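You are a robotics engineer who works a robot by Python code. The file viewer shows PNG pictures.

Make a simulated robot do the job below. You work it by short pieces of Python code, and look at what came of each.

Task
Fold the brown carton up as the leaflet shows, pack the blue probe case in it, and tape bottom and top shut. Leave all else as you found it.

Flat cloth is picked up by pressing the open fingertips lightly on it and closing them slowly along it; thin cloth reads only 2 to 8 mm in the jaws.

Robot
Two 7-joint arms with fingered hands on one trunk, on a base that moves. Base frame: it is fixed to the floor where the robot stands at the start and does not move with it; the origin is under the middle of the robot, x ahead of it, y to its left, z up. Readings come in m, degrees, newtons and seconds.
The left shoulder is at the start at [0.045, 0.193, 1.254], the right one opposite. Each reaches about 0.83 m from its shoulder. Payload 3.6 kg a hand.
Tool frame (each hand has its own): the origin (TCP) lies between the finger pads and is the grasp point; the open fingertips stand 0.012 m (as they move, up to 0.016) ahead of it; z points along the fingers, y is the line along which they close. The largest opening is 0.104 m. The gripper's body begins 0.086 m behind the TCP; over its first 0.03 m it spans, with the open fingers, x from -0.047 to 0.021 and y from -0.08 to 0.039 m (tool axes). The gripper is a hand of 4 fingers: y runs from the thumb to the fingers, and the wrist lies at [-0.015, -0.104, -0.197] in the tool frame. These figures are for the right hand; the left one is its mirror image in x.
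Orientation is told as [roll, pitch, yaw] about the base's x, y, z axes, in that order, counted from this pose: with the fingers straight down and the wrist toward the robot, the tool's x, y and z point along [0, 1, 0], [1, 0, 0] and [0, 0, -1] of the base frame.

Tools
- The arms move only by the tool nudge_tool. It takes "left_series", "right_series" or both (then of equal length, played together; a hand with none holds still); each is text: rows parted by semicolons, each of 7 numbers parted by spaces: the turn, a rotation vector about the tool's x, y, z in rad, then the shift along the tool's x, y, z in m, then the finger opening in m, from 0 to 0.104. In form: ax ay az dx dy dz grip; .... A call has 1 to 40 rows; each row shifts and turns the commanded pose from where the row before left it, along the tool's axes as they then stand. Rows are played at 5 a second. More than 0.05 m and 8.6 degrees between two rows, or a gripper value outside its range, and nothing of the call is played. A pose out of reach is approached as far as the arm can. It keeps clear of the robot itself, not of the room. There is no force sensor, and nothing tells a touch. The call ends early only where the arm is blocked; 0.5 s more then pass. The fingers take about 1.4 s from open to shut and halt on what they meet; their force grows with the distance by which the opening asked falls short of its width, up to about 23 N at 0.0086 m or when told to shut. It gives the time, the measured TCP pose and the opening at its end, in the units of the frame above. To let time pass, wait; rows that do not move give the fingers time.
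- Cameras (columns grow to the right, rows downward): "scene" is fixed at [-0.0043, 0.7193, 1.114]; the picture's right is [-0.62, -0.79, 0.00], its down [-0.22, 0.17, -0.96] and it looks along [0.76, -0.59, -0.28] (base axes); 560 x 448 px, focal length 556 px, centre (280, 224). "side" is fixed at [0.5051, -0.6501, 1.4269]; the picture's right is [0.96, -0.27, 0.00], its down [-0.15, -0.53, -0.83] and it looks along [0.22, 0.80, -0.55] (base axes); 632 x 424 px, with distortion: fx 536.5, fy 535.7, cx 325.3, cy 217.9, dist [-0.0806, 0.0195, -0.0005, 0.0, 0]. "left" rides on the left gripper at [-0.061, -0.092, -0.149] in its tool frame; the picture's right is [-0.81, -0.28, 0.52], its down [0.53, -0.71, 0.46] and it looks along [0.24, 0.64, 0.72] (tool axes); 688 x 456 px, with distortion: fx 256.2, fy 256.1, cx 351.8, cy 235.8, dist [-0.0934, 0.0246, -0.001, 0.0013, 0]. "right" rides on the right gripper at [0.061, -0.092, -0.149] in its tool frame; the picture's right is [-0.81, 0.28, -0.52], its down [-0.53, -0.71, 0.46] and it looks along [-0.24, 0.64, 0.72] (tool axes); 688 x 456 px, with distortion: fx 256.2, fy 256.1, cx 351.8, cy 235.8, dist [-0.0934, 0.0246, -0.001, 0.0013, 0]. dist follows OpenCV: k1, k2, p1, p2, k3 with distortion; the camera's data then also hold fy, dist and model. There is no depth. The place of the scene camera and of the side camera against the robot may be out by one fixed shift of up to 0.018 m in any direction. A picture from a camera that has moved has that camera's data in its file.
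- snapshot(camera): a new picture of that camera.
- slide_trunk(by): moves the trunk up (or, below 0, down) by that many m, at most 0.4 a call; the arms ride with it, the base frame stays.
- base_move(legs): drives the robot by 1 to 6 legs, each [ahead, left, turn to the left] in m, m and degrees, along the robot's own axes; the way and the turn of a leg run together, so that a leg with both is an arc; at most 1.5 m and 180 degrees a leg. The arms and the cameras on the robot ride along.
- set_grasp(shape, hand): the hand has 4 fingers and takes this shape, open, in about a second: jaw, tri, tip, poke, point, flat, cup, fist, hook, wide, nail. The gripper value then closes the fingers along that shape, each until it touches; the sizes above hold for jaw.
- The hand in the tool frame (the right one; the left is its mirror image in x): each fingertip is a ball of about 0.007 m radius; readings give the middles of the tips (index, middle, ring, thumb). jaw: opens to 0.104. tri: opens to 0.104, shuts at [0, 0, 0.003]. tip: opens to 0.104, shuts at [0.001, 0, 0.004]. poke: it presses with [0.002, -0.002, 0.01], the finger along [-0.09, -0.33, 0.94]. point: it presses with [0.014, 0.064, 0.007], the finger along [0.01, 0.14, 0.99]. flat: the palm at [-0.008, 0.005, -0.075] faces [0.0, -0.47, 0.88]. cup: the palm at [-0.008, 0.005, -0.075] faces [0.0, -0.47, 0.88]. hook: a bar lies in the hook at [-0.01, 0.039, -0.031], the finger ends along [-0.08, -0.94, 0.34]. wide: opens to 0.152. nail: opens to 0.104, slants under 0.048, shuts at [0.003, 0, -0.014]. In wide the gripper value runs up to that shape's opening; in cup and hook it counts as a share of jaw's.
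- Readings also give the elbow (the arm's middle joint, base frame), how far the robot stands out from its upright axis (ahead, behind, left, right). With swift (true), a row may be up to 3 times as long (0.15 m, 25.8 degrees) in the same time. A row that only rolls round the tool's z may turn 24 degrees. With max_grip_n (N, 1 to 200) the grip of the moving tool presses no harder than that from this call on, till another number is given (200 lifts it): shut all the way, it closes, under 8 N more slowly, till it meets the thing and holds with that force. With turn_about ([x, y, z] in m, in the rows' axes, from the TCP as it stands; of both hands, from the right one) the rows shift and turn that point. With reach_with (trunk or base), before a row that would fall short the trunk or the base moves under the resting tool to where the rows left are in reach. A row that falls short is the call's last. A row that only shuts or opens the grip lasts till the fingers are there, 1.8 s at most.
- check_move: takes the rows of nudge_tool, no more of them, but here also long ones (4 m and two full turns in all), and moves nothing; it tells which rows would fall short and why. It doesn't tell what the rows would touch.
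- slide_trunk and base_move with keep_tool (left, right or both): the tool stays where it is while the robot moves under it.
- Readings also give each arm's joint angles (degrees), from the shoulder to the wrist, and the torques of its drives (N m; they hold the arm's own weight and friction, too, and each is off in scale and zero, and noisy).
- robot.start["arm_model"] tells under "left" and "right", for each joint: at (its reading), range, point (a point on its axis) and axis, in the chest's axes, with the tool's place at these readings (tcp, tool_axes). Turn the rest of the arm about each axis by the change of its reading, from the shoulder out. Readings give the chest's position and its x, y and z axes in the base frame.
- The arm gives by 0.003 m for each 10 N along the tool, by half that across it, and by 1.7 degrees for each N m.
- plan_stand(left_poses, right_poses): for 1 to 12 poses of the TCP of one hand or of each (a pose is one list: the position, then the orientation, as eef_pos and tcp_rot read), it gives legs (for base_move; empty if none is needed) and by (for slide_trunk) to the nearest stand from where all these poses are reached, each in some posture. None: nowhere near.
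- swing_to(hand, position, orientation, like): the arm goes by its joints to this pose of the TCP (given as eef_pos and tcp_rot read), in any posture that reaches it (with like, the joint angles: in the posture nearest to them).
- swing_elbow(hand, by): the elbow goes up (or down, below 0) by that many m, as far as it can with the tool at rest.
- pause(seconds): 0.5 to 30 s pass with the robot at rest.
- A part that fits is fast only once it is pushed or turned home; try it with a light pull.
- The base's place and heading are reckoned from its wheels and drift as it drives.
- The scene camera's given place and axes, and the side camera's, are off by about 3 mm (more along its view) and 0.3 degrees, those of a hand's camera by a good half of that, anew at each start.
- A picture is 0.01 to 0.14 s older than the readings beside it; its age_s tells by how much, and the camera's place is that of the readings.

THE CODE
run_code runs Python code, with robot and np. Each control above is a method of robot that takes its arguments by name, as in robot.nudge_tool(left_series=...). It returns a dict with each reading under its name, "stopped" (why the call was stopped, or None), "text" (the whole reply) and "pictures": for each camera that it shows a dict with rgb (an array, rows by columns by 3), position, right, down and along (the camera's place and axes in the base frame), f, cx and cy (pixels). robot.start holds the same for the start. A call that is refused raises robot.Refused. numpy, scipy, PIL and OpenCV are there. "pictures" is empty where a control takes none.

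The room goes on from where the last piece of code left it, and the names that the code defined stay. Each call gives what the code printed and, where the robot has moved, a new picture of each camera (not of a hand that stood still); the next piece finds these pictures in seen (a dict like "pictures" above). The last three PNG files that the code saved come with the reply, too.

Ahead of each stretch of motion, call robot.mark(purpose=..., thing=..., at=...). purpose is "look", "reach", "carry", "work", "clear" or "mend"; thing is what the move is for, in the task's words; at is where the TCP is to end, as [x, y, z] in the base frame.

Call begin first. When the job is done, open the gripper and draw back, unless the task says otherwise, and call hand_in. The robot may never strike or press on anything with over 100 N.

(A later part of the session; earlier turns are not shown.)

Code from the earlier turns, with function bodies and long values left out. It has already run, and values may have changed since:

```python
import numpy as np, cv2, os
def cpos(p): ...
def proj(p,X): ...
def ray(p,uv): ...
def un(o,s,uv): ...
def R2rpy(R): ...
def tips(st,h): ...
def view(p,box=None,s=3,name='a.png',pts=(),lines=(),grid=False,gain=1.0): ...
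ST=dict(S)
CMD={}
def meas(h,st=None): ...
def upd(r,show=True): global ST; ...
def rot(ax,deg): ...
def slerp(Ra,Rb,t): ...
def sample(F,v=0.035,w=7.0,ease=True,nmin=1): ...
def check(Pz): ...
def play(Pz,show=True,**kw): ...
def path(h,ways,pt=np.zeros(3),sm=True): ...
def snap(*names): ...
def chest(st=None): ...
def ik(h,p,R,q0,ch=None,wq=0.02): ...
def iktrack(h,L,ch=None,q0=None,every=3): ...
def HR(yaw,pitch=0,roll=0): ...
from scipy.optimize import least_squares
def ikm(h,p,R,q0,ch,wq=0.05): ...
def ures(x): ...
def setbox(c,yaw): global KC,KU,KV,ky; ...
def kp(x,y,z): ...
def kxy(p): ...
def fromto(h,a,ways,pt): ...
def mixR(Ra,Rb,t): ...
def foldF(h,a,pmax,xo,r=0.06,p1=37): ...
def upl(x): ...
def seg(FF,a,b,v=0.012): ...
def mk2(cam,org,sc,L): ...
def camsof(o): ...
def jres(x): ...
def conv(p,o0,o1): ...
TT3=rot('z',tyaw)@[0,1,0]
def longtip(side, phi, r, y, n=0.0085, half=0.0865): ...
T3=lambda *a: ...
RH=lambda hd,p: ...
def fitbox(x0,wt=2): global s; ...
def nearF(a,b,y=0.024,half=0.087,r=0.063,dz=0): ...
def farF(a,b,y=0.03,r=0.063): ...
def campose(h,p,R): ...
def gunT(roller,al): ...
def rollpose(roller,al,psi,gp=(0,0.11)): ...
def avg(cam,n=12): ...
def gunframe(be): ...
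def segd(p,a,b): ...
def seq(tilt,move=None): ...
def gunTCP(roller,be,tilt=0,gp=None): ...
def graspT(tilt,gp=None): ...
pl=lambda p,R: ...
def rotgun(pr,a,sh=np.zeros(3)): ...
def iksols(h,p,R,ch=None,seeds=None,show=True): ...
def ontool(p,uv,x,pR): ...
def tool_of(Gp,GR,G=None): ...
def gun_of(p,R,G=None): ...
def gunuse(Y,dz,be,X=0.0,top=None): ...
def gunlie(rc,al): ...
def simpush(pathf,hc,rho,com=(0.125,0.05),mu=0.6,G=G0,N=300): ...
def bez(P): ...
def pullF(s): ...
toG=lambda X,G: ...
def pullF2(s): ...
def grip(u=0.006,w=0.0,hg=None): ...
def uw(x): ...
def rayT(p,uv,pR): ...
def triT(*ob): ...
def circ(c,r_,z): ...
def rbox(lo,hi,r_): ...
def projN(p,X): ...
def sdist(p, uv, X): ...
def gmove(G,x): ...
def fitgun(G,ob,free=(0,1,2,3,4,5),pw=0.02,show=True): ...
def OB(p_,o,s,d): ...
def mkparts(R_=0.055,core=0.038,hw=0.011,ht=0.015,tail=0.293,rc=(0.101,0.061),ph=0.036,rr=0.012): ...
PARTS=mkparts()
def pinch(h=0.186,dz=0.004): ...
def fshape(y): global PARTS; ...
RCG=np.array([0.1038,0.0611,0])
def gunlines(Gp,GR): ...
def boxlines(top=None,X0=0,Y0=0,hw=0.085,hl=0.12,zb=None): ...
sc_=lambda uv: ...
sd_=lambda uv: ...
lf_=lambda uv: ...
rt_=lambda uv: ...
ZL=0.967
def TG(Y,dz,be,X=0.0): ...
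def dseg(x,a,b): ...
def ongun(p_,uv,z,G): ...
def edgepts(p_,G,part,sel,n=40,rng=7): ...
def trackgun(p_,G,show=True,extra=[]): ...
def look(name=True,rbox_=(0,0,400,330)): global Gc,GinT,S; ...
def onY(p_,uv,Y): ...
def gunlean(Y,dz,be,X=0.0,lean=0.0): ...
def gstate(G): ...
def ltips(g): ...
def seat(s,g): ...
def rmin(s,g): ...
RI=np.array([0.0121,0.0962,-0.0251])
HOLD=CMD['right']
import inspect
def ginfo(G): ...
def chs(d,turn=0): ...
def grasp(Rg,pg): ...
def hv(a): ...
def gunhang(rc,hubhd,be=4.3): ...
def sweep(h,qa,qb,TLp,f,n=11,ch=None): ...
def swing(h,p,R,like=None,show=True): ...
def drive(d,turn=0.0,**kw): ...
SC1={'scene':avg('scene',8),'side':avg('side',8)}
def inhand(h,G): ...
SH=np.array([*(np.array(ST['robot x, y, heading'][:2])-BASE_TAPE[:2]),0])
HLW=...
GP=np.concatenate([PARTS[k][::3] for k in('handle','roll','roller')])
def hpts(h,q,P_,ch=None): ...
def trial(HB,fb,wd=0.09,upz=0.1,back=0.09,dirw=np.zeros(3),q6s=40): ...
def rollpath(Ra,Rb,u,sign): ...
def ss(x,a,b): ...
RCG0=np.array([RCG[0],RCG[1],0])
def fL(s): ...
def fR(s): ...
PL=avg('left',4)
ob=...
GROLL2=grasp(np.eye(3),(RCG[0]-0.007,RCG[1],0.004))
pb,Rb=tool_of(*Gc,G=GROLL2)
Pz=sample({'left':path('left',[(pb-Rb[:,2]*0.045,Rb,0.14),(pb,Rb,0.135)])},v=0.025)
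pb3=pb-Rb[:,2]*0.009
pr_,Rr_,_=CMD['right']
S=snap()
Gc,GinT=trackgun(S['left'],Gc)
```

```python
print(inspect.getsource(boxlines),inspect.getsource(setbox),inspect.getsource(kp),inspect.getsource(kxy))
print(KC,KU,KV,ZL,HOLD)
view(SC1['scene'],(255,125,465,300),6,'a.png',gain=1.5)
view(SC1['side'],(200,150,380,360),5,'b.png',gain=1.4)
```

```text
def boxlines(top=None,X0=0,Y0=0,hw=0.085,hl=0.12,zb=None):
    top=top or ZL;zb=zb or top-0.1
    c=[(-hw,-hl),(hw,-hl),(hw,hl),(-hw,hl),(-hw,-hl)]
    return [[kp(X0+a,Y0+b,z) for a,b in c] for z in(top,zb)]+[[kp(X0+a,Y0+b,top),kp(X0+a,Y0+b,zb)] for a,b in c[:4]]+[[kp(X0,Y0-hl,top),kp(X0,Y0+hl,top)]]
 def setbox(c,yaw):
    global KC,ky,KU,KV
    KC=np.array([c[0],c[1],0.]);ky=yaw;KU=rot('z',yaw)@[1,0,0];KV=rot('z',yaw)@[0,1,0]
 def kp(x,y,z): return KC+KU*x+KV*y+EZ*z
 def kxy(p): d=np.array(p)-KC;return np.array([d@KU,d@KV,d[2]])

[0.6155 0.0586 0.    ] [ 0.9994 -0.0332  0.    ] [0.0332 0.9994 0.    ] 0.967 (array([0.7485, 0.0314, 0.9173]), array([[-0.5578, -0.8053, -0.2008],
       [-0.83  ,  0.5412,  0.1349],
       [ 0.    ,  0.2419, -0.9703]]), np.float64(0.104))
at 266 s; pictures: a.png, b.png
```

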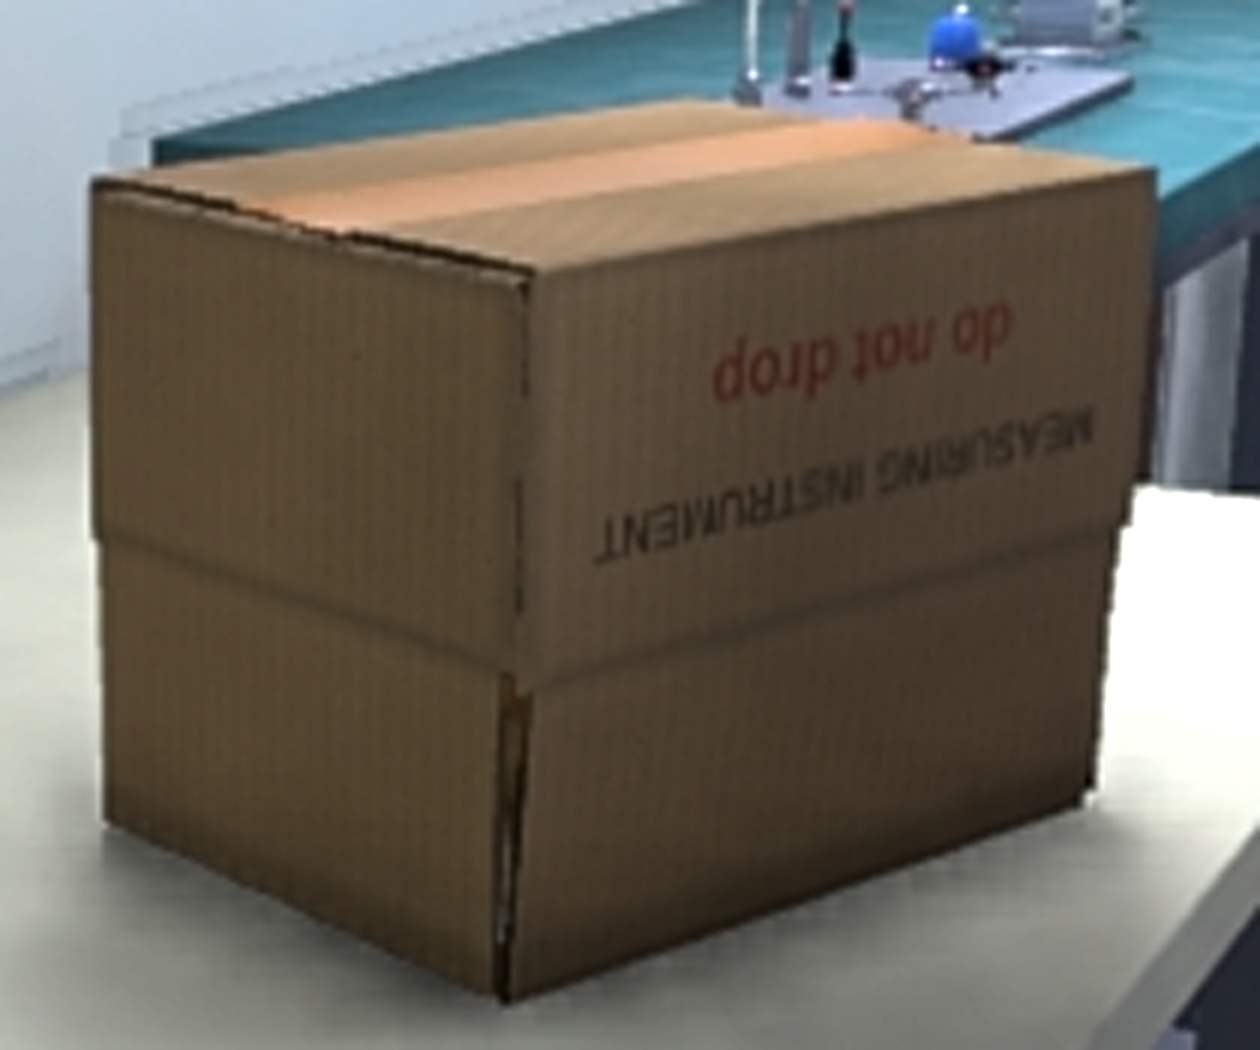

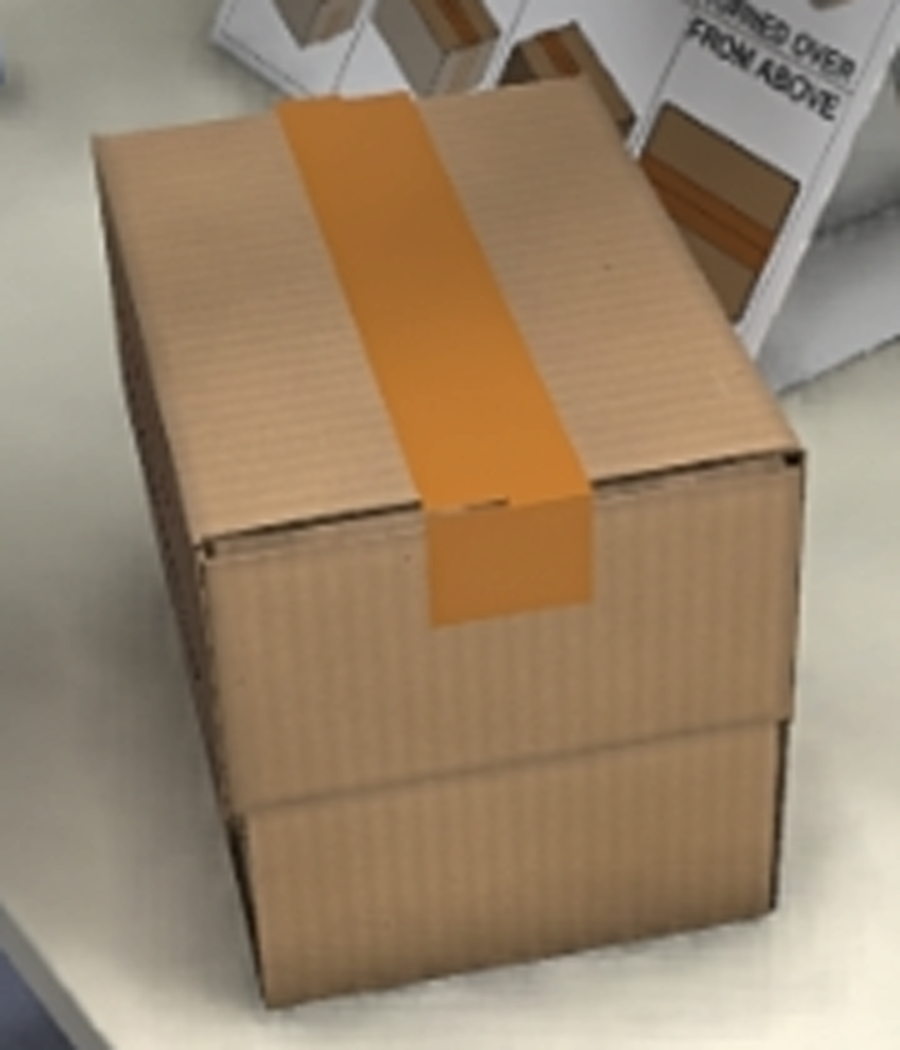

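```python
def boxfit(obs,x0,free=(0,1,2,3),show=True):
    # x: cx cy yaw top hw hl ; obs: (pic,uv,(sx,sy,dz))
    x0=np.array(x0,float);free=list(free)
    def X(x,k): return np.array([x[0],x[1],0])+rot('z',x[2])@np.array([k[0]*x[4],k[1]*x[5],x[3]+k[2]])
    def f(y):
        x=x0.copy();x[free]=y;return np.concatenate([proj(p,X(x,k))-uv for p,uv,k in obs])
    s_=least_squares(f,x0[free],loss='soft_l1',x_scale=[{2:1.0}.get(i,0.002) for i in free]);x=x0.copy();x[free]=s_.x
    if show: print('box',np.round(x,4),'res',np.round(s_.fun,1))
    return x
def BO(p,o,s,d): return [(p,un(o,s,uv),k) for k,uv in d.items()]
obsB=BO(SC1['scene'],(255,125),6,{(1,1,0):(90,180),(-1,1,0):(535,270),(-1,-1,0):(1157,168),(1,-1,0):(700,98),(1,1,-0.104):(92,538),(-1,-1,-0.104):(1132,522)})
obsB+=BO(SC1['side'],(200,150),5,{(-1,1,0):(94,138),(1,1,0):(585,78),(1,-1,0):(803,452),(-1,-1,0):(198,543),(-1,-1,-0.104):(228,815),(1,-1,-0.104):(792,718)})
xB=boxfit(obsB,[0.62,0.065,-2,0.967,0.088,0.121],free=(0,1,2,3,4,5))
setbox(xB[:2],xB[2])
for uv in [(432,627),(593,602),(425,510),(593,492)]:
    v=ray(SC1['side'],un((200,150),5,uv));o=cpos(SC1['side']);t=((kp(0,-xB[5],0)-o)@KV)/(v@KV);print(np.round(kxy(o+t*v)-[0,0,xB[3]],4))
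```

```text
box [0.6312 0.061  1.4077 0.9698 0.0865 0.1195] res [-0.1 -0.7  0.8 -0.9  0.2 -0.4 -1.3  0.5  0.1  1.  -0.6  1.3  1.2 -1.3  0.5 -2.  -0.3 -0.8 -0.3  0.9  0.1  2.1 -0.7  0.6]
[-0.0228 -0.1195 -0.0421]
[ 0.0247 -0.1195 -0.0432]
[-0.0231 -0.1195  0.    ]
[ 0.0249 -0.1195 -0.0034]
at 266 s; pictures: none, as the robot has not moved
```

```python
ZL=0.9685
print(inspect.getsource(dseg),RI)
KC_old=np.array([0.6155,0.0586,0]);Mo=rot('z',-1.9)
tipH=HOLD[0]+HOLD[1]@RI;print('old index tip k',Mo.T@(tipH-KC_old),R2rpy(HOLD[1]))
FT=np.array([RI,[-0.008,0.108,-0.019],[-0.036,0.1,-0.023]])
def holdpose(X,Y,dz,yaw=148,pitch=-14,top=None):
    R=HR(ky+yaw,pitch);return (kp(X,Y,(top or ZL)+dz)-R@RI,R,0.104)
Gs=gunuse(-0.135,-0.05,11)
hl=[Gs[0]+Gs[1]@[0.164,0.036,0],Gs[0]+Gs[1]@[0.293,0.036,0]]
for extra in(0.0,0.05,0.09):
    ch=chs(-SH-TT3*extra);print('extra',extra)
    p,R,_=holdpose(0.05,0.0,0.007)
    for q3 in(-55,-70,-85):
        q,e,pts=ikm('right',p,R,np.array([70,30,q3,65,-70,70,110.]),ch,wq=0.3)
        print('  R',np.round(q),round(e,1),'elbow',np.round(pts[3],2),'upper %.3f fore %.3f'%(min(dseg(x,pts[1],pts[3]) for x in np.linspace(*hl,8)),min(dseg(x,pts[3],pts[5]) for x in np.linspace(*hl,8))))
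    for a in[(-0.135,-0.05,11),(-0.145,0.05,14),(0,0.012,30),(0.135,-0.06,54),(0.135,-0.06,36)]:
        p,R,_=TG(*a);q,e,pts=ikm('left',p,R,np.array([45,55,-55,100,25,45,-20.]),ch);print('  L',a,np.round(q),round(e,1),np.round(pts[3],2),np.round(pts[5],2))
```

```text
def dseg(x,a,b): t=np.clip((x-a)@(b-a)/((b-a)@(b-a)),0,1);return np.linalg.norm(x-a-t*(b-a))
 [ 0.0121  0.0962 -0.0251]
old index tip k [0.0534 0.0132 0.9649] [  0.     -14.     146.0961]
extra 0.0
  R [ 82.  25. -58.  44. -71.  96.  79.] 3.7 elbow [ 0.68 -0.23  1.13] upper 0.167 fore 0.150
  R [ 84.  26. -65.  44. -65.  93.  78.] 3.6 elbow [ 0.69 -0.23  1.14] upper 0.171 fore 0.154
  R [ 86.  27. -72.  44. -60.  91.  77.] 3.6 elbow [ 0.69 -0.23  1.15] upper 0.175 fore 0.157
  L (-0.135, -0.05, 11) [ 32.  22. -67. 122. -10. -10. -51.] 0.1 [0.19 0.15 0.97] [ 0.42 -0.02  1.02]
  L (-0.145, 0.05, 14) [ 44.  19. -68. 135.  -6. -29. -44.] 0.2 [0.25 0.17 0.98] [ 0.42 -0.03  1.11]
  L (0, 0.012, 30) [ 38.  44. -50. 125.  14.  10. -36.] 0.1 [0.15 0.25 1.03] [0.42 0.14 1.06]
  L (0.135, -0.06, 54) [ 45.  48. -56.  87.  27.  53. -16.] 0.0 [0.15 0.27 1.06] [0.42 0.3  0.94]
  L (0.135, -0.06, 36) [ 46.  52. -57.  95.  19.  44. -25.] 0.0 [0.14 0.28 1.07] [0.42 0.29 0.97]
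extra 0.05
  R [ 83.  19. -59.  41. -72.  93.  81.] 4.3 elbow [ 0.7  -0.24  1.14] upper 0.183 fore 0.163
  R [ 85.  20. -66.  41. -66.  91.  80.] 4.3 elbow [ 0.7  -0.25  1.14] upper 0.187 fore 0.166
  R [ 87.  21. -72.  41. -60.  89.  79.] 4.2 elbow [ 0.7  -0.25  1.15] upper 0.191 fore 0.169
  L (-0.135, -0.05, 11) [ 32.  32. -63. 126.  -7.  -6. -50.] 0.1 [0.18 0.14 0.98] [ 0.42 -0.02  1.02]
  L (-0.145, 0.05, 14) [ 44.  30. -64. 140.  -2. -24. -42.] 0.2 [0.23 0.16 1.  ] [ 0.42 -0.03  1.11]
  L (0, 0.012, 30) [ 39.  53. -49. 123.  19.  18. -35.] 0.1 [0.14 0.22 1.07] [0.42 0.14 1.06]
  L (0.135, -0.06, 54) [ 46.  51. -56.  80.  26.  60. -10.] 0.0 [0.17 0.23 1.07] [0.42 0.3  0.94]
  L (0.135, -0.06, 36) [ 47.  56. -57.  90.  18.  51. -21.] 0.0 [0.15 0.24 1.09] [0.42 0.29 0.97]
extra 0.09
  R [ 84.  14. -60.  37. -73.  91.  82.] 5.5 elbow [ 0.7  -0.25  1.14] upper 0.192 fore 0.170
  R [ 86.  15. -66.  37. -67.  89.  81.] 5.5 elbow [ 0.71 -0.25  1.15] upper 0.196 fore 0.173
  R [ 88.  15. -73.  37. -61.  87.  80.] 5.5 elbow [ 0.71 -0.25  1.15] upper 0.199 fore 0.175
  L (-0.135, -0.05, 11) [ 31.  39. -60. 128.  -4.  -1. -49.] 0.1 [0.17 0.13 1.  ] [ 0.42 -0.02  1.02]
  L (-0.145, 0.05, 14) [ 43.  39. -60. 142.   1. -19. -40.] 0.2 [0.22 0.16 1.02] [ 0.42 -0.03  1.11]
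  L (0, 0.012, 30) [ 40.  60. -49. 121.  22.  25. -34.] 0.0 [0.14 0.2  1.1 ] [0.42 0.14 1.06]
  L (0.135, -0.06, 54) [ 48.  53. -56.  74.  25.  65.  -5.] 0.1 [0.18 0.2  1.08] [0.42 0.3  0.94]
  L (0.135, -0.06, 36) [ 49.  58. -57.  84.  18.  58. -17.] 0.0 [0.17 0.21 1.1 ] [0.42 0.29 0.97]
at 266 s; pictures: none, as the robot has not moved
```

```python
EXTRA=0.06;chT=chs(-SH-TT3*EXTRA)
def runposes():
    return [(-0.145,0.05,14),(-0.147,0,12),(-0.135,-0.05,11),(-0.133,-0.02,11),(-0.125,0.01,14),(-0.09,0.012,20),(-0.05,0.012,26),(0,0.012,34),(0.05,0.012,42),(0.1,0.012,50),(0.14,0.01,54),(0.135,-0.03,54),(0.135,-0.065,54),(0.135,-0.065,45),(0.135,-0.065,36)]
def dense(L,n=3): return [TG(*(np.array(a)+(np.array(b)-a)*s)) for a,b in zip(L[:-1],L[1:]) for s in np.linspace(0,1,n,endpoint=False)]+[TG(*L[-1])]
RUN=dense(runposes())
def track(h,L,q,ch):
    Q=[];E=[]
    for p,R,g in L:
        q,e,pts=ik(h,p,R,q,ch);Q.append(q);E.append(e)
    return np.array(Q),max(E)
p,R,_=RUN[0]
for seed in ([44,30,-64,138,0,-24,-42],[60,50,-80,138,-40,-25,0],[70,70,-80,138,120,30,-160],[80,80,-85,138,-80,40,40],[70,75,-75,138,-90,35,50],[90,90,-90,138,-60,50,30]):
    q,e,pts=ikm('left',p,R,np.array(seed,float),chT,wq=0.05)
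    Q,em=track('left',RUN,q,chT)
    print(np.round(q),round(e,1),'elbow',np.round(pts[3],2),'| min|q6|',np.abs(Q[:,5]).min().round(),'max step',np.abs(np.diff(Q,axis=0)).max().round(),'end',np.round(Q[-1]),round(em,1))
```

```text
[ 43.  32. -63. 141.  -1. -23. -42.] 0.1 elbow [0.23 0.16 1.01] | min|q6| 1.0 max step 4.0 end [ 41.  53. -47.  88.   9.  52. -14.] 0.0
[ 64.  37. -83. 141. -34. -29.  -1.] 0.1 elbow [0.27 0.22 1.07] | min|q6| 2.0 max step 7.0 end [ 28.  37. -17.  88. -24.  55.  10.] 0.0
[  84.   36. -103.  141.  132.   41. -158.] 0.2 elbow [0.31 0.24 1.14] | min|q6| 31.0 max step 10.0 end [  85.   58. -111.   88.   50.   66.  -41.] 0.0
[ 75.  37. -94. 141. -44. -35.  14.] 0.2 elbow [0.29 0.23 1.11] | min|q6| 20.0 max step 13.0 end [  76.   59.  -99.   88. -136.  -62.  143.] 0.0
[ 76.  37. -94. 141. -44. -35.  14.] 0.2 elbow [0.29 0.23 1.11] | min|q6| 21.0 max step 13.0 end [  76.   59. -100.   88. -136.  -62.  143.] 0.0
[ 73.  38. -92. 141. -42. -34.  11.] 0.2 elbow [0.29 0.23 1.1 ] | min|q6| 16.0 max step 16.0 end [  74.   59.  -96.   88. -138.  -61.  144.] 0.0
at 266 s; pictures: none, as the robot has not moved
```

```python
chT=chs(-SH)
pr_,Rr_,_=CMD['right']
ph,Rh,_=holdpose(0.115,-0.01,0.14,yaw=140)
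preH=(ph+SH,Rh,0.08)
FR=path('right',[(pr_+np.array([0.015,-0.005,0.045]),Rr_,0.07),(pr_+np.array([0.10,-0.07,0.03]),slerp(Rr_,Rh,0.5),0.08),preH])
pl_,Rl_,_=CMD['left']
pS,RS,_=TG(-0.14,0.055,13);pS=pS+SH
pl1=pl_+np.array([-0.045,-0.02,0.125]);Rl1=slerp(Rl_,RS,0.5)
fl0=path('left',[(pl1,Rl1,0.0)])
FL=lambda s: fl0(ss(s,0.3,1.0))
Pz=sample({'left':FL,'right':FR},v=0.03,w=6)
TRI=np.array([[0.008,0.04,0.004],[-0.009,0.04,0.004],[-0.025,0.01,-0.04],[0,-0.04,0.003],[0,0.05,-0.03],[0,-0.045,-0.04],[0,0,-0.08]])
cl=[]
for (a,Ra,_),(b,Rb_,_) in zip(Pz['left'],Pz['right']):
    G=gun_of(a,Ra);X=G[0]+GP@G[1].T;T=b+TRI@Rb_.T;cl.append(float(np.linalg.norm(T[:,None]-X[None],axis=2).min().round(3)))
print(cl)
qa=iktrack('left',Pz['left'],every=20);iktrack('right',Pz['right'],every=4)
qS,e,_=ikm('left',pS,RS,np.array([44,19,-68,135,-6,-29,-44.]),chest());print(qS,e)
FLAT=np.array([RI,[-0.008,0.108,-0.019],[-0.036,0.1,-0.023],[0.04,0.0,-0.05],[0,0.05,-0.06]])
TR=preH[0]+FLAT@preH[1].T
for s in np.linspace(0,1,9):
    T,pts,(p,R)=hpts('left',qa+(qS-qa)*s,HLW);G=gun_of(p,R);X=G[0]+GP@G[1].T
    print(np.round(G[0],3),'zmin',X[:,2].min().round(3),'cam z',T[-1,2].round(3),np.round(T[-1,:2],2),'dR',np.linalg.norm(TR[:,None]-X[None],axis=2).min().round(3))
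r=check(Pz)
```

```text
[0.029, 0.023, 0.002, 0.024, 0.048, 0.082, 0.075, 0.078, 0.088, 0.104, 0.118, 0.126]
left 0 [  21.   14.  -21.  113.   56.  -28. -133.] err 0.0 elbow [0.09 0.3  0.95] wrist [0.37 0.34 1.01]
left 11 [  25.   21.  -13.  131.   67.  -44. -116.] err 0.0 elbow [0.09 0.34 0.97] wrist [0.33 0.37 1.13]
right 0 [119.  31. -85.  93. -81.  56. 158.] err 0.0 elbow [ 0.62 -0.05  1.31] wrist [0.61 0.23 1.36]
right 4 [114.  34. -76.  73. -61.  74. 126.] err 0.0 elbow [ 0.63 -0.07  1.29] wrist [0.73 0.19 1.37]
right 8 [105.  34. -74.  54. -54.  89. 100.] err 0.0 elbow [ 0.63 -0.07  1.25] wrist [0.82 0.14 1.29]
right 11 [102.  29. -74.  35. -53. 100.  84.] err 0.0 elbow [ 0.62 -0.04  1.23] wrist [0.86 0.12 1.23]
[ 45.2744  19.6539 -68.0182 136.0563  -5.1873 -30.7387 -44.255 ] 0.06519121139285587
[0.542 0.374 1.015] zmin 1.002 cam z 1.036 [0.38 0.37] dR 0.074
[0.551 0.344 1.011] zmin 0.998 cam z 1.038 [0.39 0.34] dR 0.06
[0.559 0.314 1.009] zmin 0.996 cam z 1.039 [0.4  0.31] dR 0.058
[0.564 0.283 1.01 ] zmin 0.996 cam z 1.04 [0.4  0.28] dR 0.073
[0.567 0.251 1.012] zmin 0.998 cam z 1.041 [0.41 0.25] dR 0.067
[0.568 0.218 1.015] zmin 1.001 cam z 1.041 [0.41 0.22] dR 0.068
[0.566 0.185 1.018] zmin 1.005 cam z 1.041 [0.4 0.2] dR 0.086
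[0.56  0.15  1.021] zmin 1.009 cam z 1.039 [0.4  0.17] dR 0.114
[0.551 0.115 1.023] zmin 1.012 cam z 1.036 [0.39 0.14] dR 0.147
12 rows; check: every row is in reach
left fingertips at the last pose, as now bent (base frame): [[0.564, 0.264, 1.112], [0.567, 0.267, 1.128], [0.562, 0.27, 1.145], [0.532, 0.38, 1.111]]
right fingertips at the last pose, as now bent (base frame): [[0.708, 0.217, 1.065], [0.718, 0.229, 1.065], [0.769, 0.21, 1.114], [0.763, 0.183, 1.051]]
at 266 s; pictures: scene, side
```

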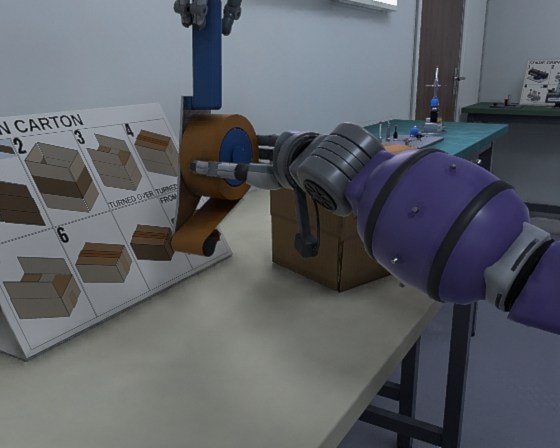

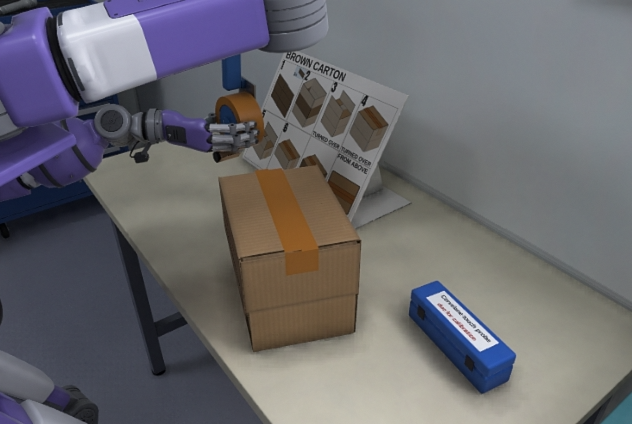

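```python
ph,Rh,_=holdpose(0.115,-0.01,0.16,yaw=140);preH=(ph+SH,Rh,0.08)
a0=pr_;a1=pr_+np.array([0,0,0.105]);a2=pr_+np.array([0.12,-0.06,0.05]);a3=preH[0]
def FR(u):
    p=(1-u)**3*a0+3*u*(1-u)**2*a1+3*u*u*(1-u)*a2+u**3*a3
    return (p,slerp(Rr_,Rh,ss(u,0.12,1.0)),0.05+0.03*min(1,u*4))
pl1=pl_+np.array([-0.05,-0.02,0.135]);fl0=path('left',[(pl1,Rl1,0.0)])
FL=lambda s: fl0(ss(s,0.35,1.0))
Pz=sample({'left':FL,'right':FR},v=0.028,w=6)
cl=[]
for (a,Ra,_),(b,Rb_,_) in zip(Pz['left'],Pz['right']):
    G=gun_of(a,Ra);X=G[0]+GP@G[1].T;T=b+TRI@Rb_.T;cl.append(float(np.linalg.norm(T[:,None]-X[None],axis=2).min().round(3)))
print(cl)
r=check(Pz)
if min(cl)>0.018 and 'every row is in reach' in r['text']:
    robot.mark(purpose='carry',thing='tape gun',at=[float(x) for x in pS-SH])
    r=play(Pz)
    upd(robot.set_grasp(shape='flat',hand='right'),False);CMD['right']=(*CMD['right'][:2],0.104)
    S=snap();Gc,GinT=trackgun(S['left'],gun_of(*meas('left')))
```

```text
[0.031, 0.028, 0.027, 0.018, 0.035, 0.064, 0.082, 0.081, 0.093, 0.108, 0.123, 0.129]
12 rows; check: every row is in reach
left fingertips at the last pose, as now bent (base frame): [[0.559, 0.264, 1.122], [0.562, 0.267, 1.139], [0.557, 0.27, 1.155], [0.527, 0.38, 1.121]]
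right fingertips at the last pose, as now bent (base frame): [[0.708, 0.217, 1.085], [0.718, 0.23, 1.085], [0.769, 0.21, 1.134], [0.762, 0.184, 1.071]]
at 266 s; pictures: scene, side
```

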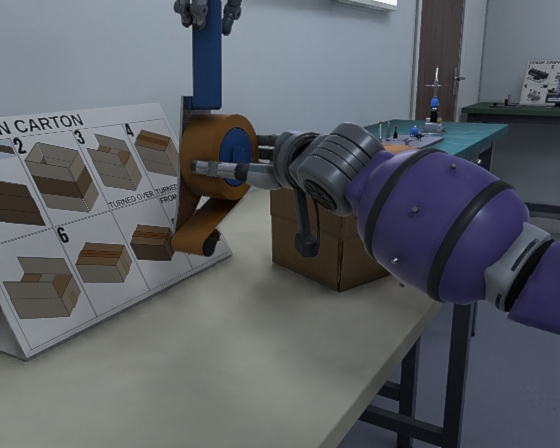

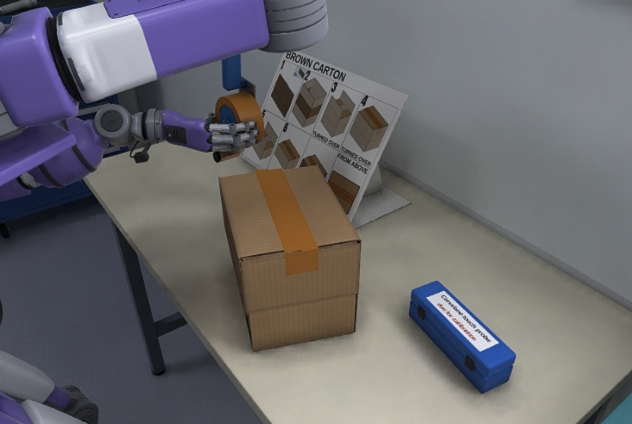

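```python
a1=pr_+np.array([0,0,0.125]);a2=pr_+np.array([0.11,-0.05,0.065])
def FR(u):
    p=(1-u)**3*a0+3*u*(1-u)**2*a1+3*u*u*(1-u)*a2+u**3*a3
    return (p,slerp(Rr_,Rh,ss(u,0.17,1.0)),0.05+0.03*min(1,u*4))
FL=lambda s: fl0(ss(s,0.42,1.0))
Pz=sample({'left':FL,'right':FR},v=0.028,w=6)
cl=[]
for (a,Ra,_),(b,Rb_,_) in zip(Pz['left'],Pz['right']):
    G=gun_of(a,Ra);X=G[0]+np.concatenate([GP,[[hh,pp,zz] for hh in np.arange(0.17,0.294,0.006) for pp in(0.026,0.046) for zz in(-0.015,0,0.015)]])@G[1].T;T=b+TRI@Rb_.T;cl.append(float(np.linalg.norm(T[:,None]-X[None],axis=2).min().round(3)))
print(cl)
if min(cl)>0.016:
    robot.mark(purpose='carry',thing='tape gun',at=[float(x) for x in pS-SH])
    r=play(Pz)
    upd(robot.set_grasp(shape='flat',hand='right'),False);CMD['right']=(*CMD['right'][:2],0.104)
    S=snap();Gc,GinT=trackgun(S['left'],gun_of(*meas('left')))
```

```text
[0.029, 0.031, 0.036, 0.037, 0.028, 0.042, 0.069, 0.085, 0.083, 0.093, 0.108, 0.123, 0.129]
t 268.9
left [0.5432 0.3226 1.1254] [ 89.4  -3.6 -74.7] err mm [ 1.1 -0.1 -0.3] deg [ 0.3  0.  -0.1] gap 0.1008 q [25.6, 19.6, -11.9, 132.2, 66.0, -46.4, -114.4]
right [0.7386 0.2022 1.0813] [ -0.1 -13.7 141.4] err mm [ 0.1 -0.9  0.4] deg [-0.1 -0.3 -0. ] gap 0.0803 q [103.9, 29.4, -75.1, 35.7, -52.1, 101.1, 85.3]
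track 46 med res 0.30 in hand [-98.5 -56.8   5.1] roll [6.3 2.6 7.5] [-4.2 -3.7 -1. ] | roller k [-0.0897  0.3138  1.0232] axis k [ 0.163 -0.07 ] beta 5.4
at 270 s; pictures: scene, right, left, side
```

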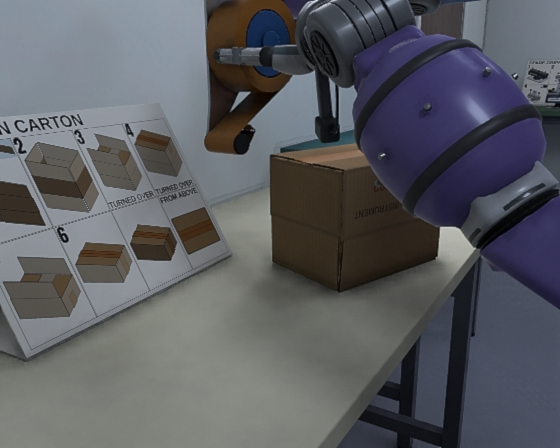

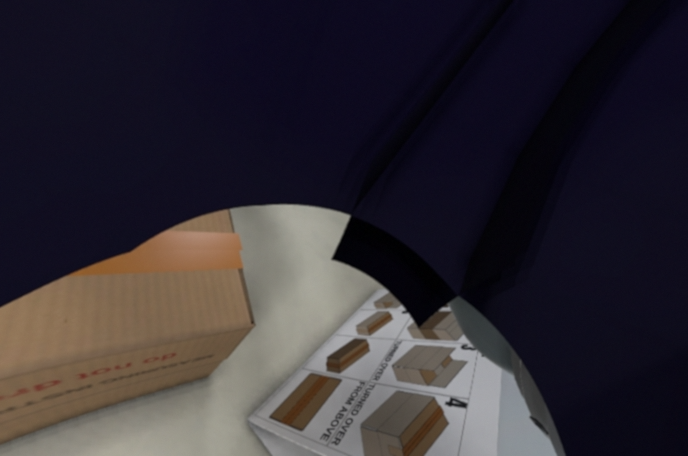

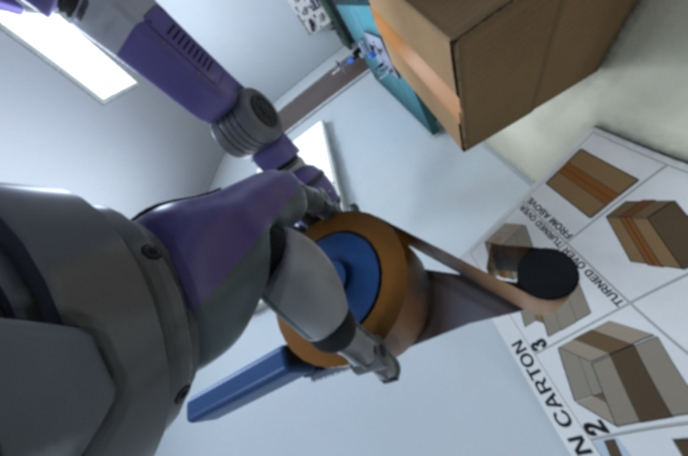

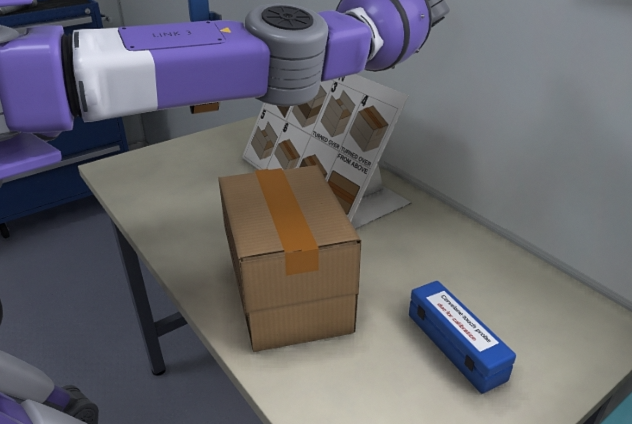

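```python
pS,RS,_=TG(-0.13,0.06,13);pS=pS+SH
qa=np.array(ST['left_joint angles']);qS,e,_=ikm('left',pS,RS,np.array([44,19,-68,135,-6,-29,-44.]),chest());print(np.round(qS),e)
TR=np.array(tips(ST,'right'));zm=[];dm=[]
for s in np.linspace(0,1,11):
    T,pts,(p,R)=hpts('left',qa+(qS-qa)*s,HLW);G=gun_of(p,R);X=G[0]+GP@G[1].T
    zm.append(X[:,2].min());dm.append(np.linalg.norm(TR[:,None]-X[None],axis=2).min())
print(min(zm),min(dm))
if min(zm)>0.995 and min(dm)>0.04:
    robot.mark(purpose='carry',thing='tape gun',at=[float(x) for x in pS-SH])
    swing('left',pS,RS,qS,show=False)
    r=drive(-SH,turn=0.2)
    S=snap()
```

```text
[ 43.  19. -67. 136.  -9. -31. -45.] 0.06625666190156455
0.9999276412365452 0.06108694597764712
[0.2509, -0.1528, 34.6]
t 276.2
left [ 0.6247 -0.0981  1.1365] [ 92.7 -12.1 -84.1] err mm [-0.5  1.9  0.2] deg [-0.   0.1  0.2] gap 0.1008 q [96.1, 19.8, -111.9, 136.2, -44.2, -58.6, 24.2]
right [0.8189 0.0165 1.0825] [  0.  -13.6 141.6] err mm [-0.5  2.9  1.6] deg [-0.2 -0.3  0.2] gap 0.0001 q [104.0, 29.3, -75.1, 35.7, -52.2, 101.1, 85.4]
at 276 s; pictures: scene, right, left, side
```

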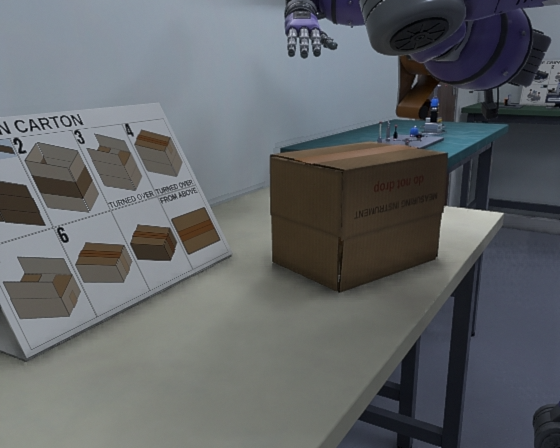

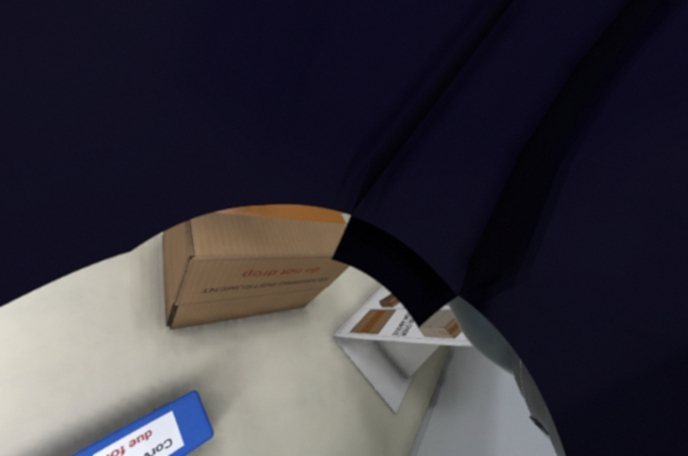

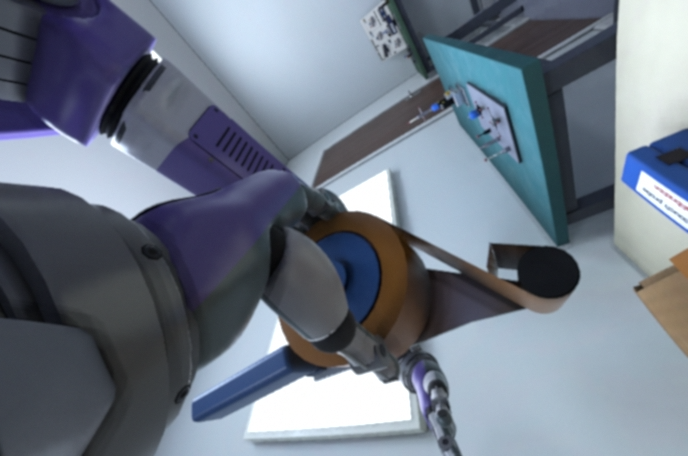

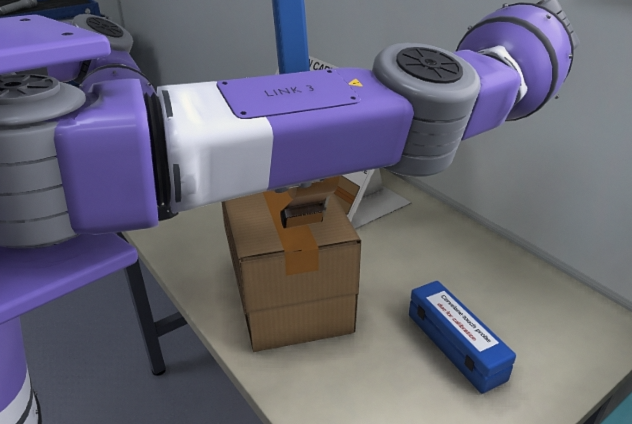

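```python
for h in CMD:
    p,R=meas(h);CMD[h]=(p-np.array([0,0,{'left':-0.0005,'right':0.0}[h]]),CMD[h][1],CMD[h][2])
S={c:avg(c,5) for c in('scene','side','left','right')}
Gc,GinT=trackgun(S['left'],gun_of(*meas('left')))
BL=boxlines(hw=0.0865,hl=0.1195,top=0.9698)
view(S['scene'],(270,0,470,190),6,'a.png',gain=1.5,pts=tips(ST,'right'),lines=gunlines(*Gc)[2:4])
view(S['right'],(140,190,420,350),4,'b.png',gain=1.4,lines=BL)
view(S['side'],(250,170,370,290),8,'c.png',gain=1.4,lines=gunlines(*Gc)[2:4])
```

```text
0.6400787295077599
0.639945824151107
5.1915163928196195
1.8352466538842158
track 49 med res 0.52 in hand [-99.3 -55.7   4.6] roll [5.8 3.1 7.4] [-3.5 -3.6 -1.3] | roller k [-0.0038 -0.1246  1.0281] axis k [ 0.014 -0.001] beta 13.3
at 276 s; pictures: a.png, b.png, c.png
```

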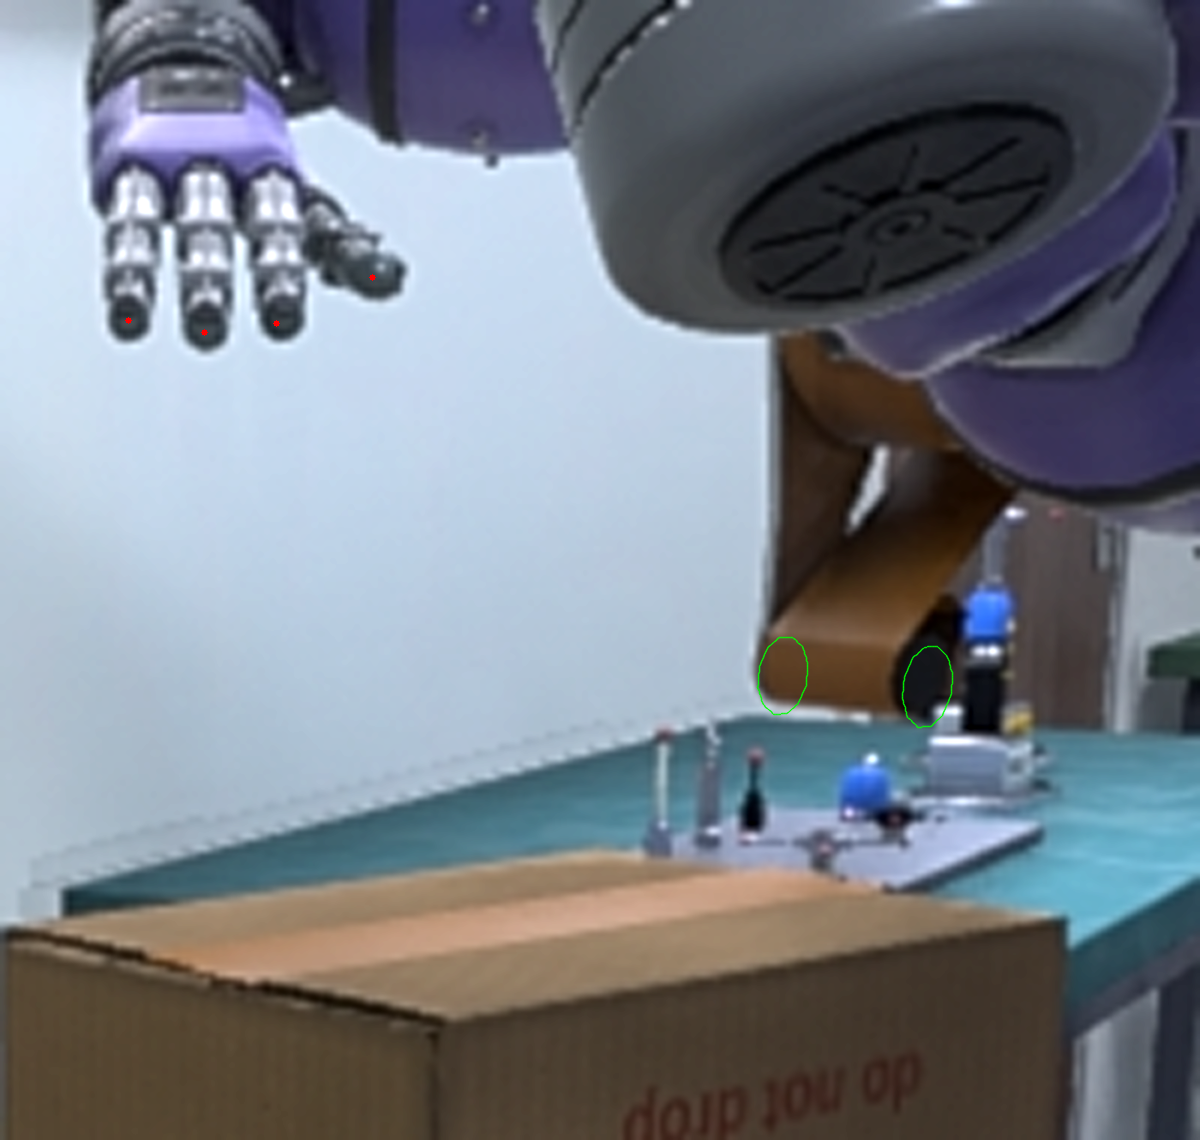

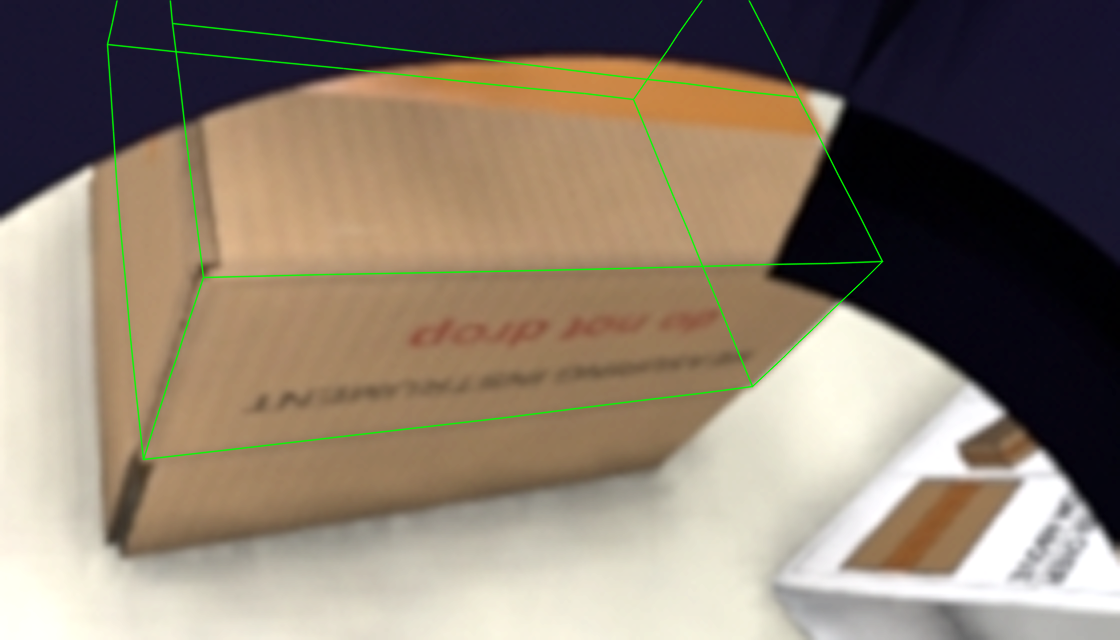

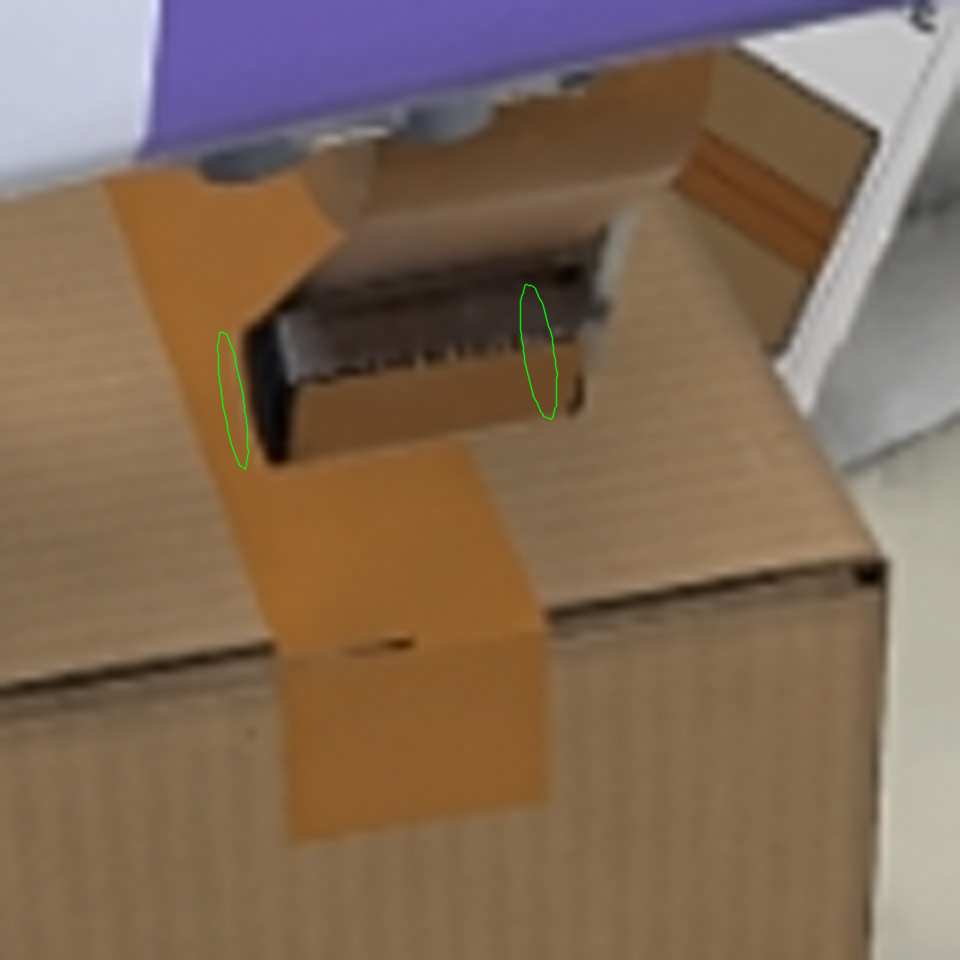

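```python
ex=OB(S['side'],(250,170),8,{'roller':[(246,340),(254,410),(277,466),(420,441),(570,415),(584,385)]})+OB(S['scene'],(270,0),6,{'roller':[(756,672),(830,706),(880,710)],'rollertop':[(894,672)]})
G_l=Gc
Gc,GinT=trackgun(S['left'],Gc,extra=ex*2)
print('bias',np.round(Gc[1].T@(Gc[0]-G_l[0])*1000,1),[round(sdist(a,b,Gc[0]+PARTS[k]@Gc[1].T),1) for a,b,k in ex])
ZL=0.9695
RUN=dense(runposes())
Q,em=track('left',RUN,np.array(ST['left_joint angles']),chest());print(np.round(Q[::6]),em,np.abs(np.diff(Q,axis=0)).max())
Pz=sample({'left':path('left',[TG(*a) for a in runposes()],sm=False)},v=0.02,w=6);r=check(Pz)
pH,RHo,_=holdpose(0.052,0.01,-0.002,yaw=144)
Pz2=sample({'right':path('right',[(pH,RHo,0.104)])},v=0.03);iktrack('right',Pz2['right']);print(np.round([kxy(pH+RHo@f) for f in FT],3))
print(np.round((np.array(tips(ST,'right'))-meas('right')[0])@meas('right')[1],4))
```

```text
track 48 med res 0.76 in hand [-99.7 -53.7   7.8] roll [6.1 3.9 7.1] [-6.1 -3.  -1.9] | roller k [-0.0005 -0.1263  1.0283] axis k [-0.027  0.018] beta 13.8
bias [-0.3  1.7  3.4] [np.float64(-0.7), np.float64(-0.9), np.float64(-0.3), np.float64(-0.7), np.float64(-0.8), np.float64(0.7), np.float64(-0.3), np.float64(-1.8), np.float64(-2.1), np.float64(0.3)]
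[[  94.   15. -112.  134.  -42.  -63.   22.]
 [  85.   15. -121.  122.  -59.  -60.   29.]
 [  91.   19. -116.  131.  -52.  -59.   28.]
 [  92.   37. -116.  130.  -71.  -50.   57.]
 [  96.   52. -118.  119.  -96.  -53.  103.]
 [  98.   57. -121.  102. -106.  -63.  135.]
 [  88.   49. -122.   90. -108.  -72.  135.]
 [  92.   51. -123.   98. -111.  -62.  118.]] 0.0026358055736789027 8.029082536611938
35 rows; check: every row is in reach
left fingertips at the last pose, as now bent (base frame): [[0.628, 0.154, 1.045], [0.631, 0.163, 1.058], [0.625, 0.175, 1.071], [0.612, 0.254, 0.983]]
right 0 [102.  30. -75.  37. -52. 100.  85.] err 0.0 elbow [ 0.7  -0.23  1.23] wrist [ 0.94 -0.06  1.23]
right 3 [ 94.  31. -76.  45. -53.  92.  82.] err 0.0 elbow [ 0.7  -0.24  1.19] wrist [ 0.91 -0.05  1.15]
right 6 [ 87.  29. -77.  44. -54.  87.  77.] err 0.0 elbow [ 0.69 -0.23  1.15] wrist [ 0.89 -0.04  1.09]
[[0.052 0.01  0.968]
 [0.053 0.034 0.964]
 [0.077 0.051 0.966]]
[[ 0.0108  0.0964 -0.0237]
 [-0.01    0.1063 -0.0187]
 [-0.0314  0.0976 -0.0245]
 [ 0.0409  0.0576 -0.0473]]
at 276 s; pictures: scene, side
```

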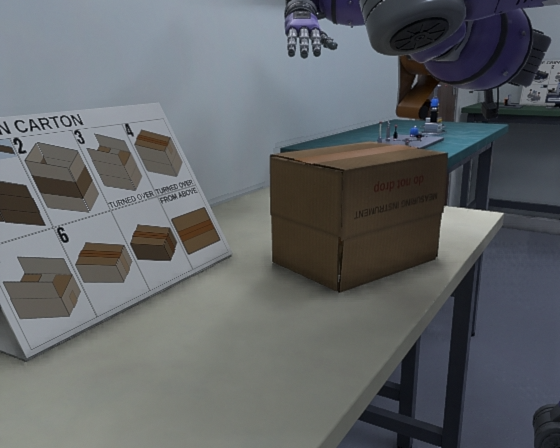

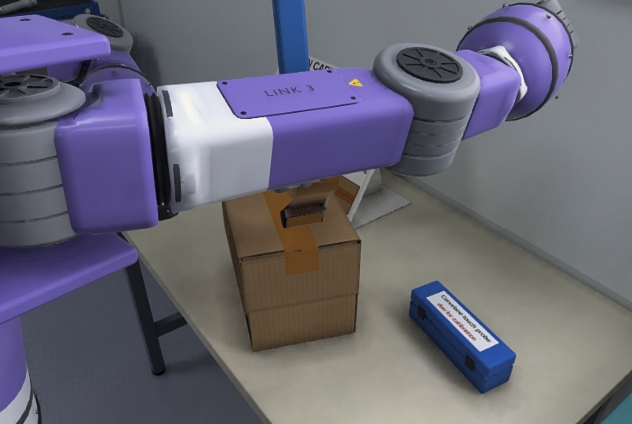

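```python
view(S['left'],(600,230,688,370),8,'a.png',gain=1.3,lines=BL)
def jointfit(S,G,obgun_fixed,tipobs,boxobs,x0=None):
    obL=edgepts(S['left'],G,'rollertop',lambda a,n:True,20,4)+edgepts(S['left'],G,'core',lambda a,n:a[0]>340 and a[1]<300 and n[0]>-0.3,24,4)+edgepts(S['left'],G,'handle',lambda a,n:a[0]<282,30,4)+edgepts(S['left'],G,'rolltop',lambda a,n:(n[1]<-0.8 and a[0]>345) or (n[0]<-0.5 and n[1]>0.1 and a[0]<300 and 330<a[1]<345),40,4)
    c0=kp(0,0,0)
    def toF(X,d): return (np.array(X)-c0)@rot('z',d[2]).T+c0+np.array([d[0],d[1],d[3]])/1000   # robot frame -> fixed-camera frame
    def toR(X,d): return (np.array(X)-c0-np.array([d[0],d[1],d[3]])/1000)@rot('z',d[2])+c0
    def f(x):
        Gp,GR=gmove(G,x[:6]);d=x[6:];o=[]
        o+=[0.5*sdist(p,uv,Gp+PARTS[k]@GR.T) for p,uv,k in obL]
        o+=[sdist(p,uv,toF(Gp+PARTS[k]@GR.T,d)) for p,uv,k in obgun_fixed]
        for p,uv,X in tipobs: o+=list(proj(p,toF(X,d))-uv)
        for p,uv,X in boxobs: o+=list(0.5*(proj(p,toR(X,d))-uv))
        return np.concatenate([o,x[:6]*0.05,d*[0.05,0.05,1.0,0.3]])
    s_=least_squares(f,np.zeros(10),loss='soft_l1');x=s_.x;print('gun',np.round(x[:6],1),'offset',np.round(x[6:],2),'res',np.round(s_.fun[len(obL):-10],1))
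    return gmove(G,x[:6]),x[6:]
tR=tips(ST,'right')
tipobs=[(S['scene'],un((270,0),6,uv),tR[i]) for i,uv in enumerate([(281,315),(206,326),(130,316),(378,274)])]
boxobs=[(S['right'],un((140,190),4,(212,270)),kp(0.0865,-0.1195,0.9698)),(S['right'],un((140,190),4,(143,458)),kp(0.0865,-0.1195,0.9698-0.104)),(S['left'],np.array([635.5,289.5]),kp(0.0865,-0.1195,0.9698))]
Gj,dO=jointfit(S,G_l,ex,tipobs,boxobs)
GT=gstate(Gj)
```

```text
gun [ 0.1  0.2 -0.  -1.1  0.3 -0.2] offset [ 1.96 -2.62  0.33  2.24] res [-0.1 -0.2  0.1 -0.1 -0.2 -0.3 -0.2 -0.6 -0.8  0.7 -0.7  0.1 -0.2 -0.3 -0.1 -0.7 -1.  -0.7 -0.3  0.3  0.5  0.2 -0.1  1.5]
roller k [-0.0024 -0.1253  1.0282] beta 13.5 axis [-0.003  0.008] roll in hand [0.006  0.0035 0.0072] [-4.6 -3.3 -1.5]
 tips r [0.0582 0.057  0.0575 0.0622] ang [105.  88.  70. -95.] z [-0.0005  0.0025 -0.0031 -0.0114]
at 276 s; pictures: a.png
```

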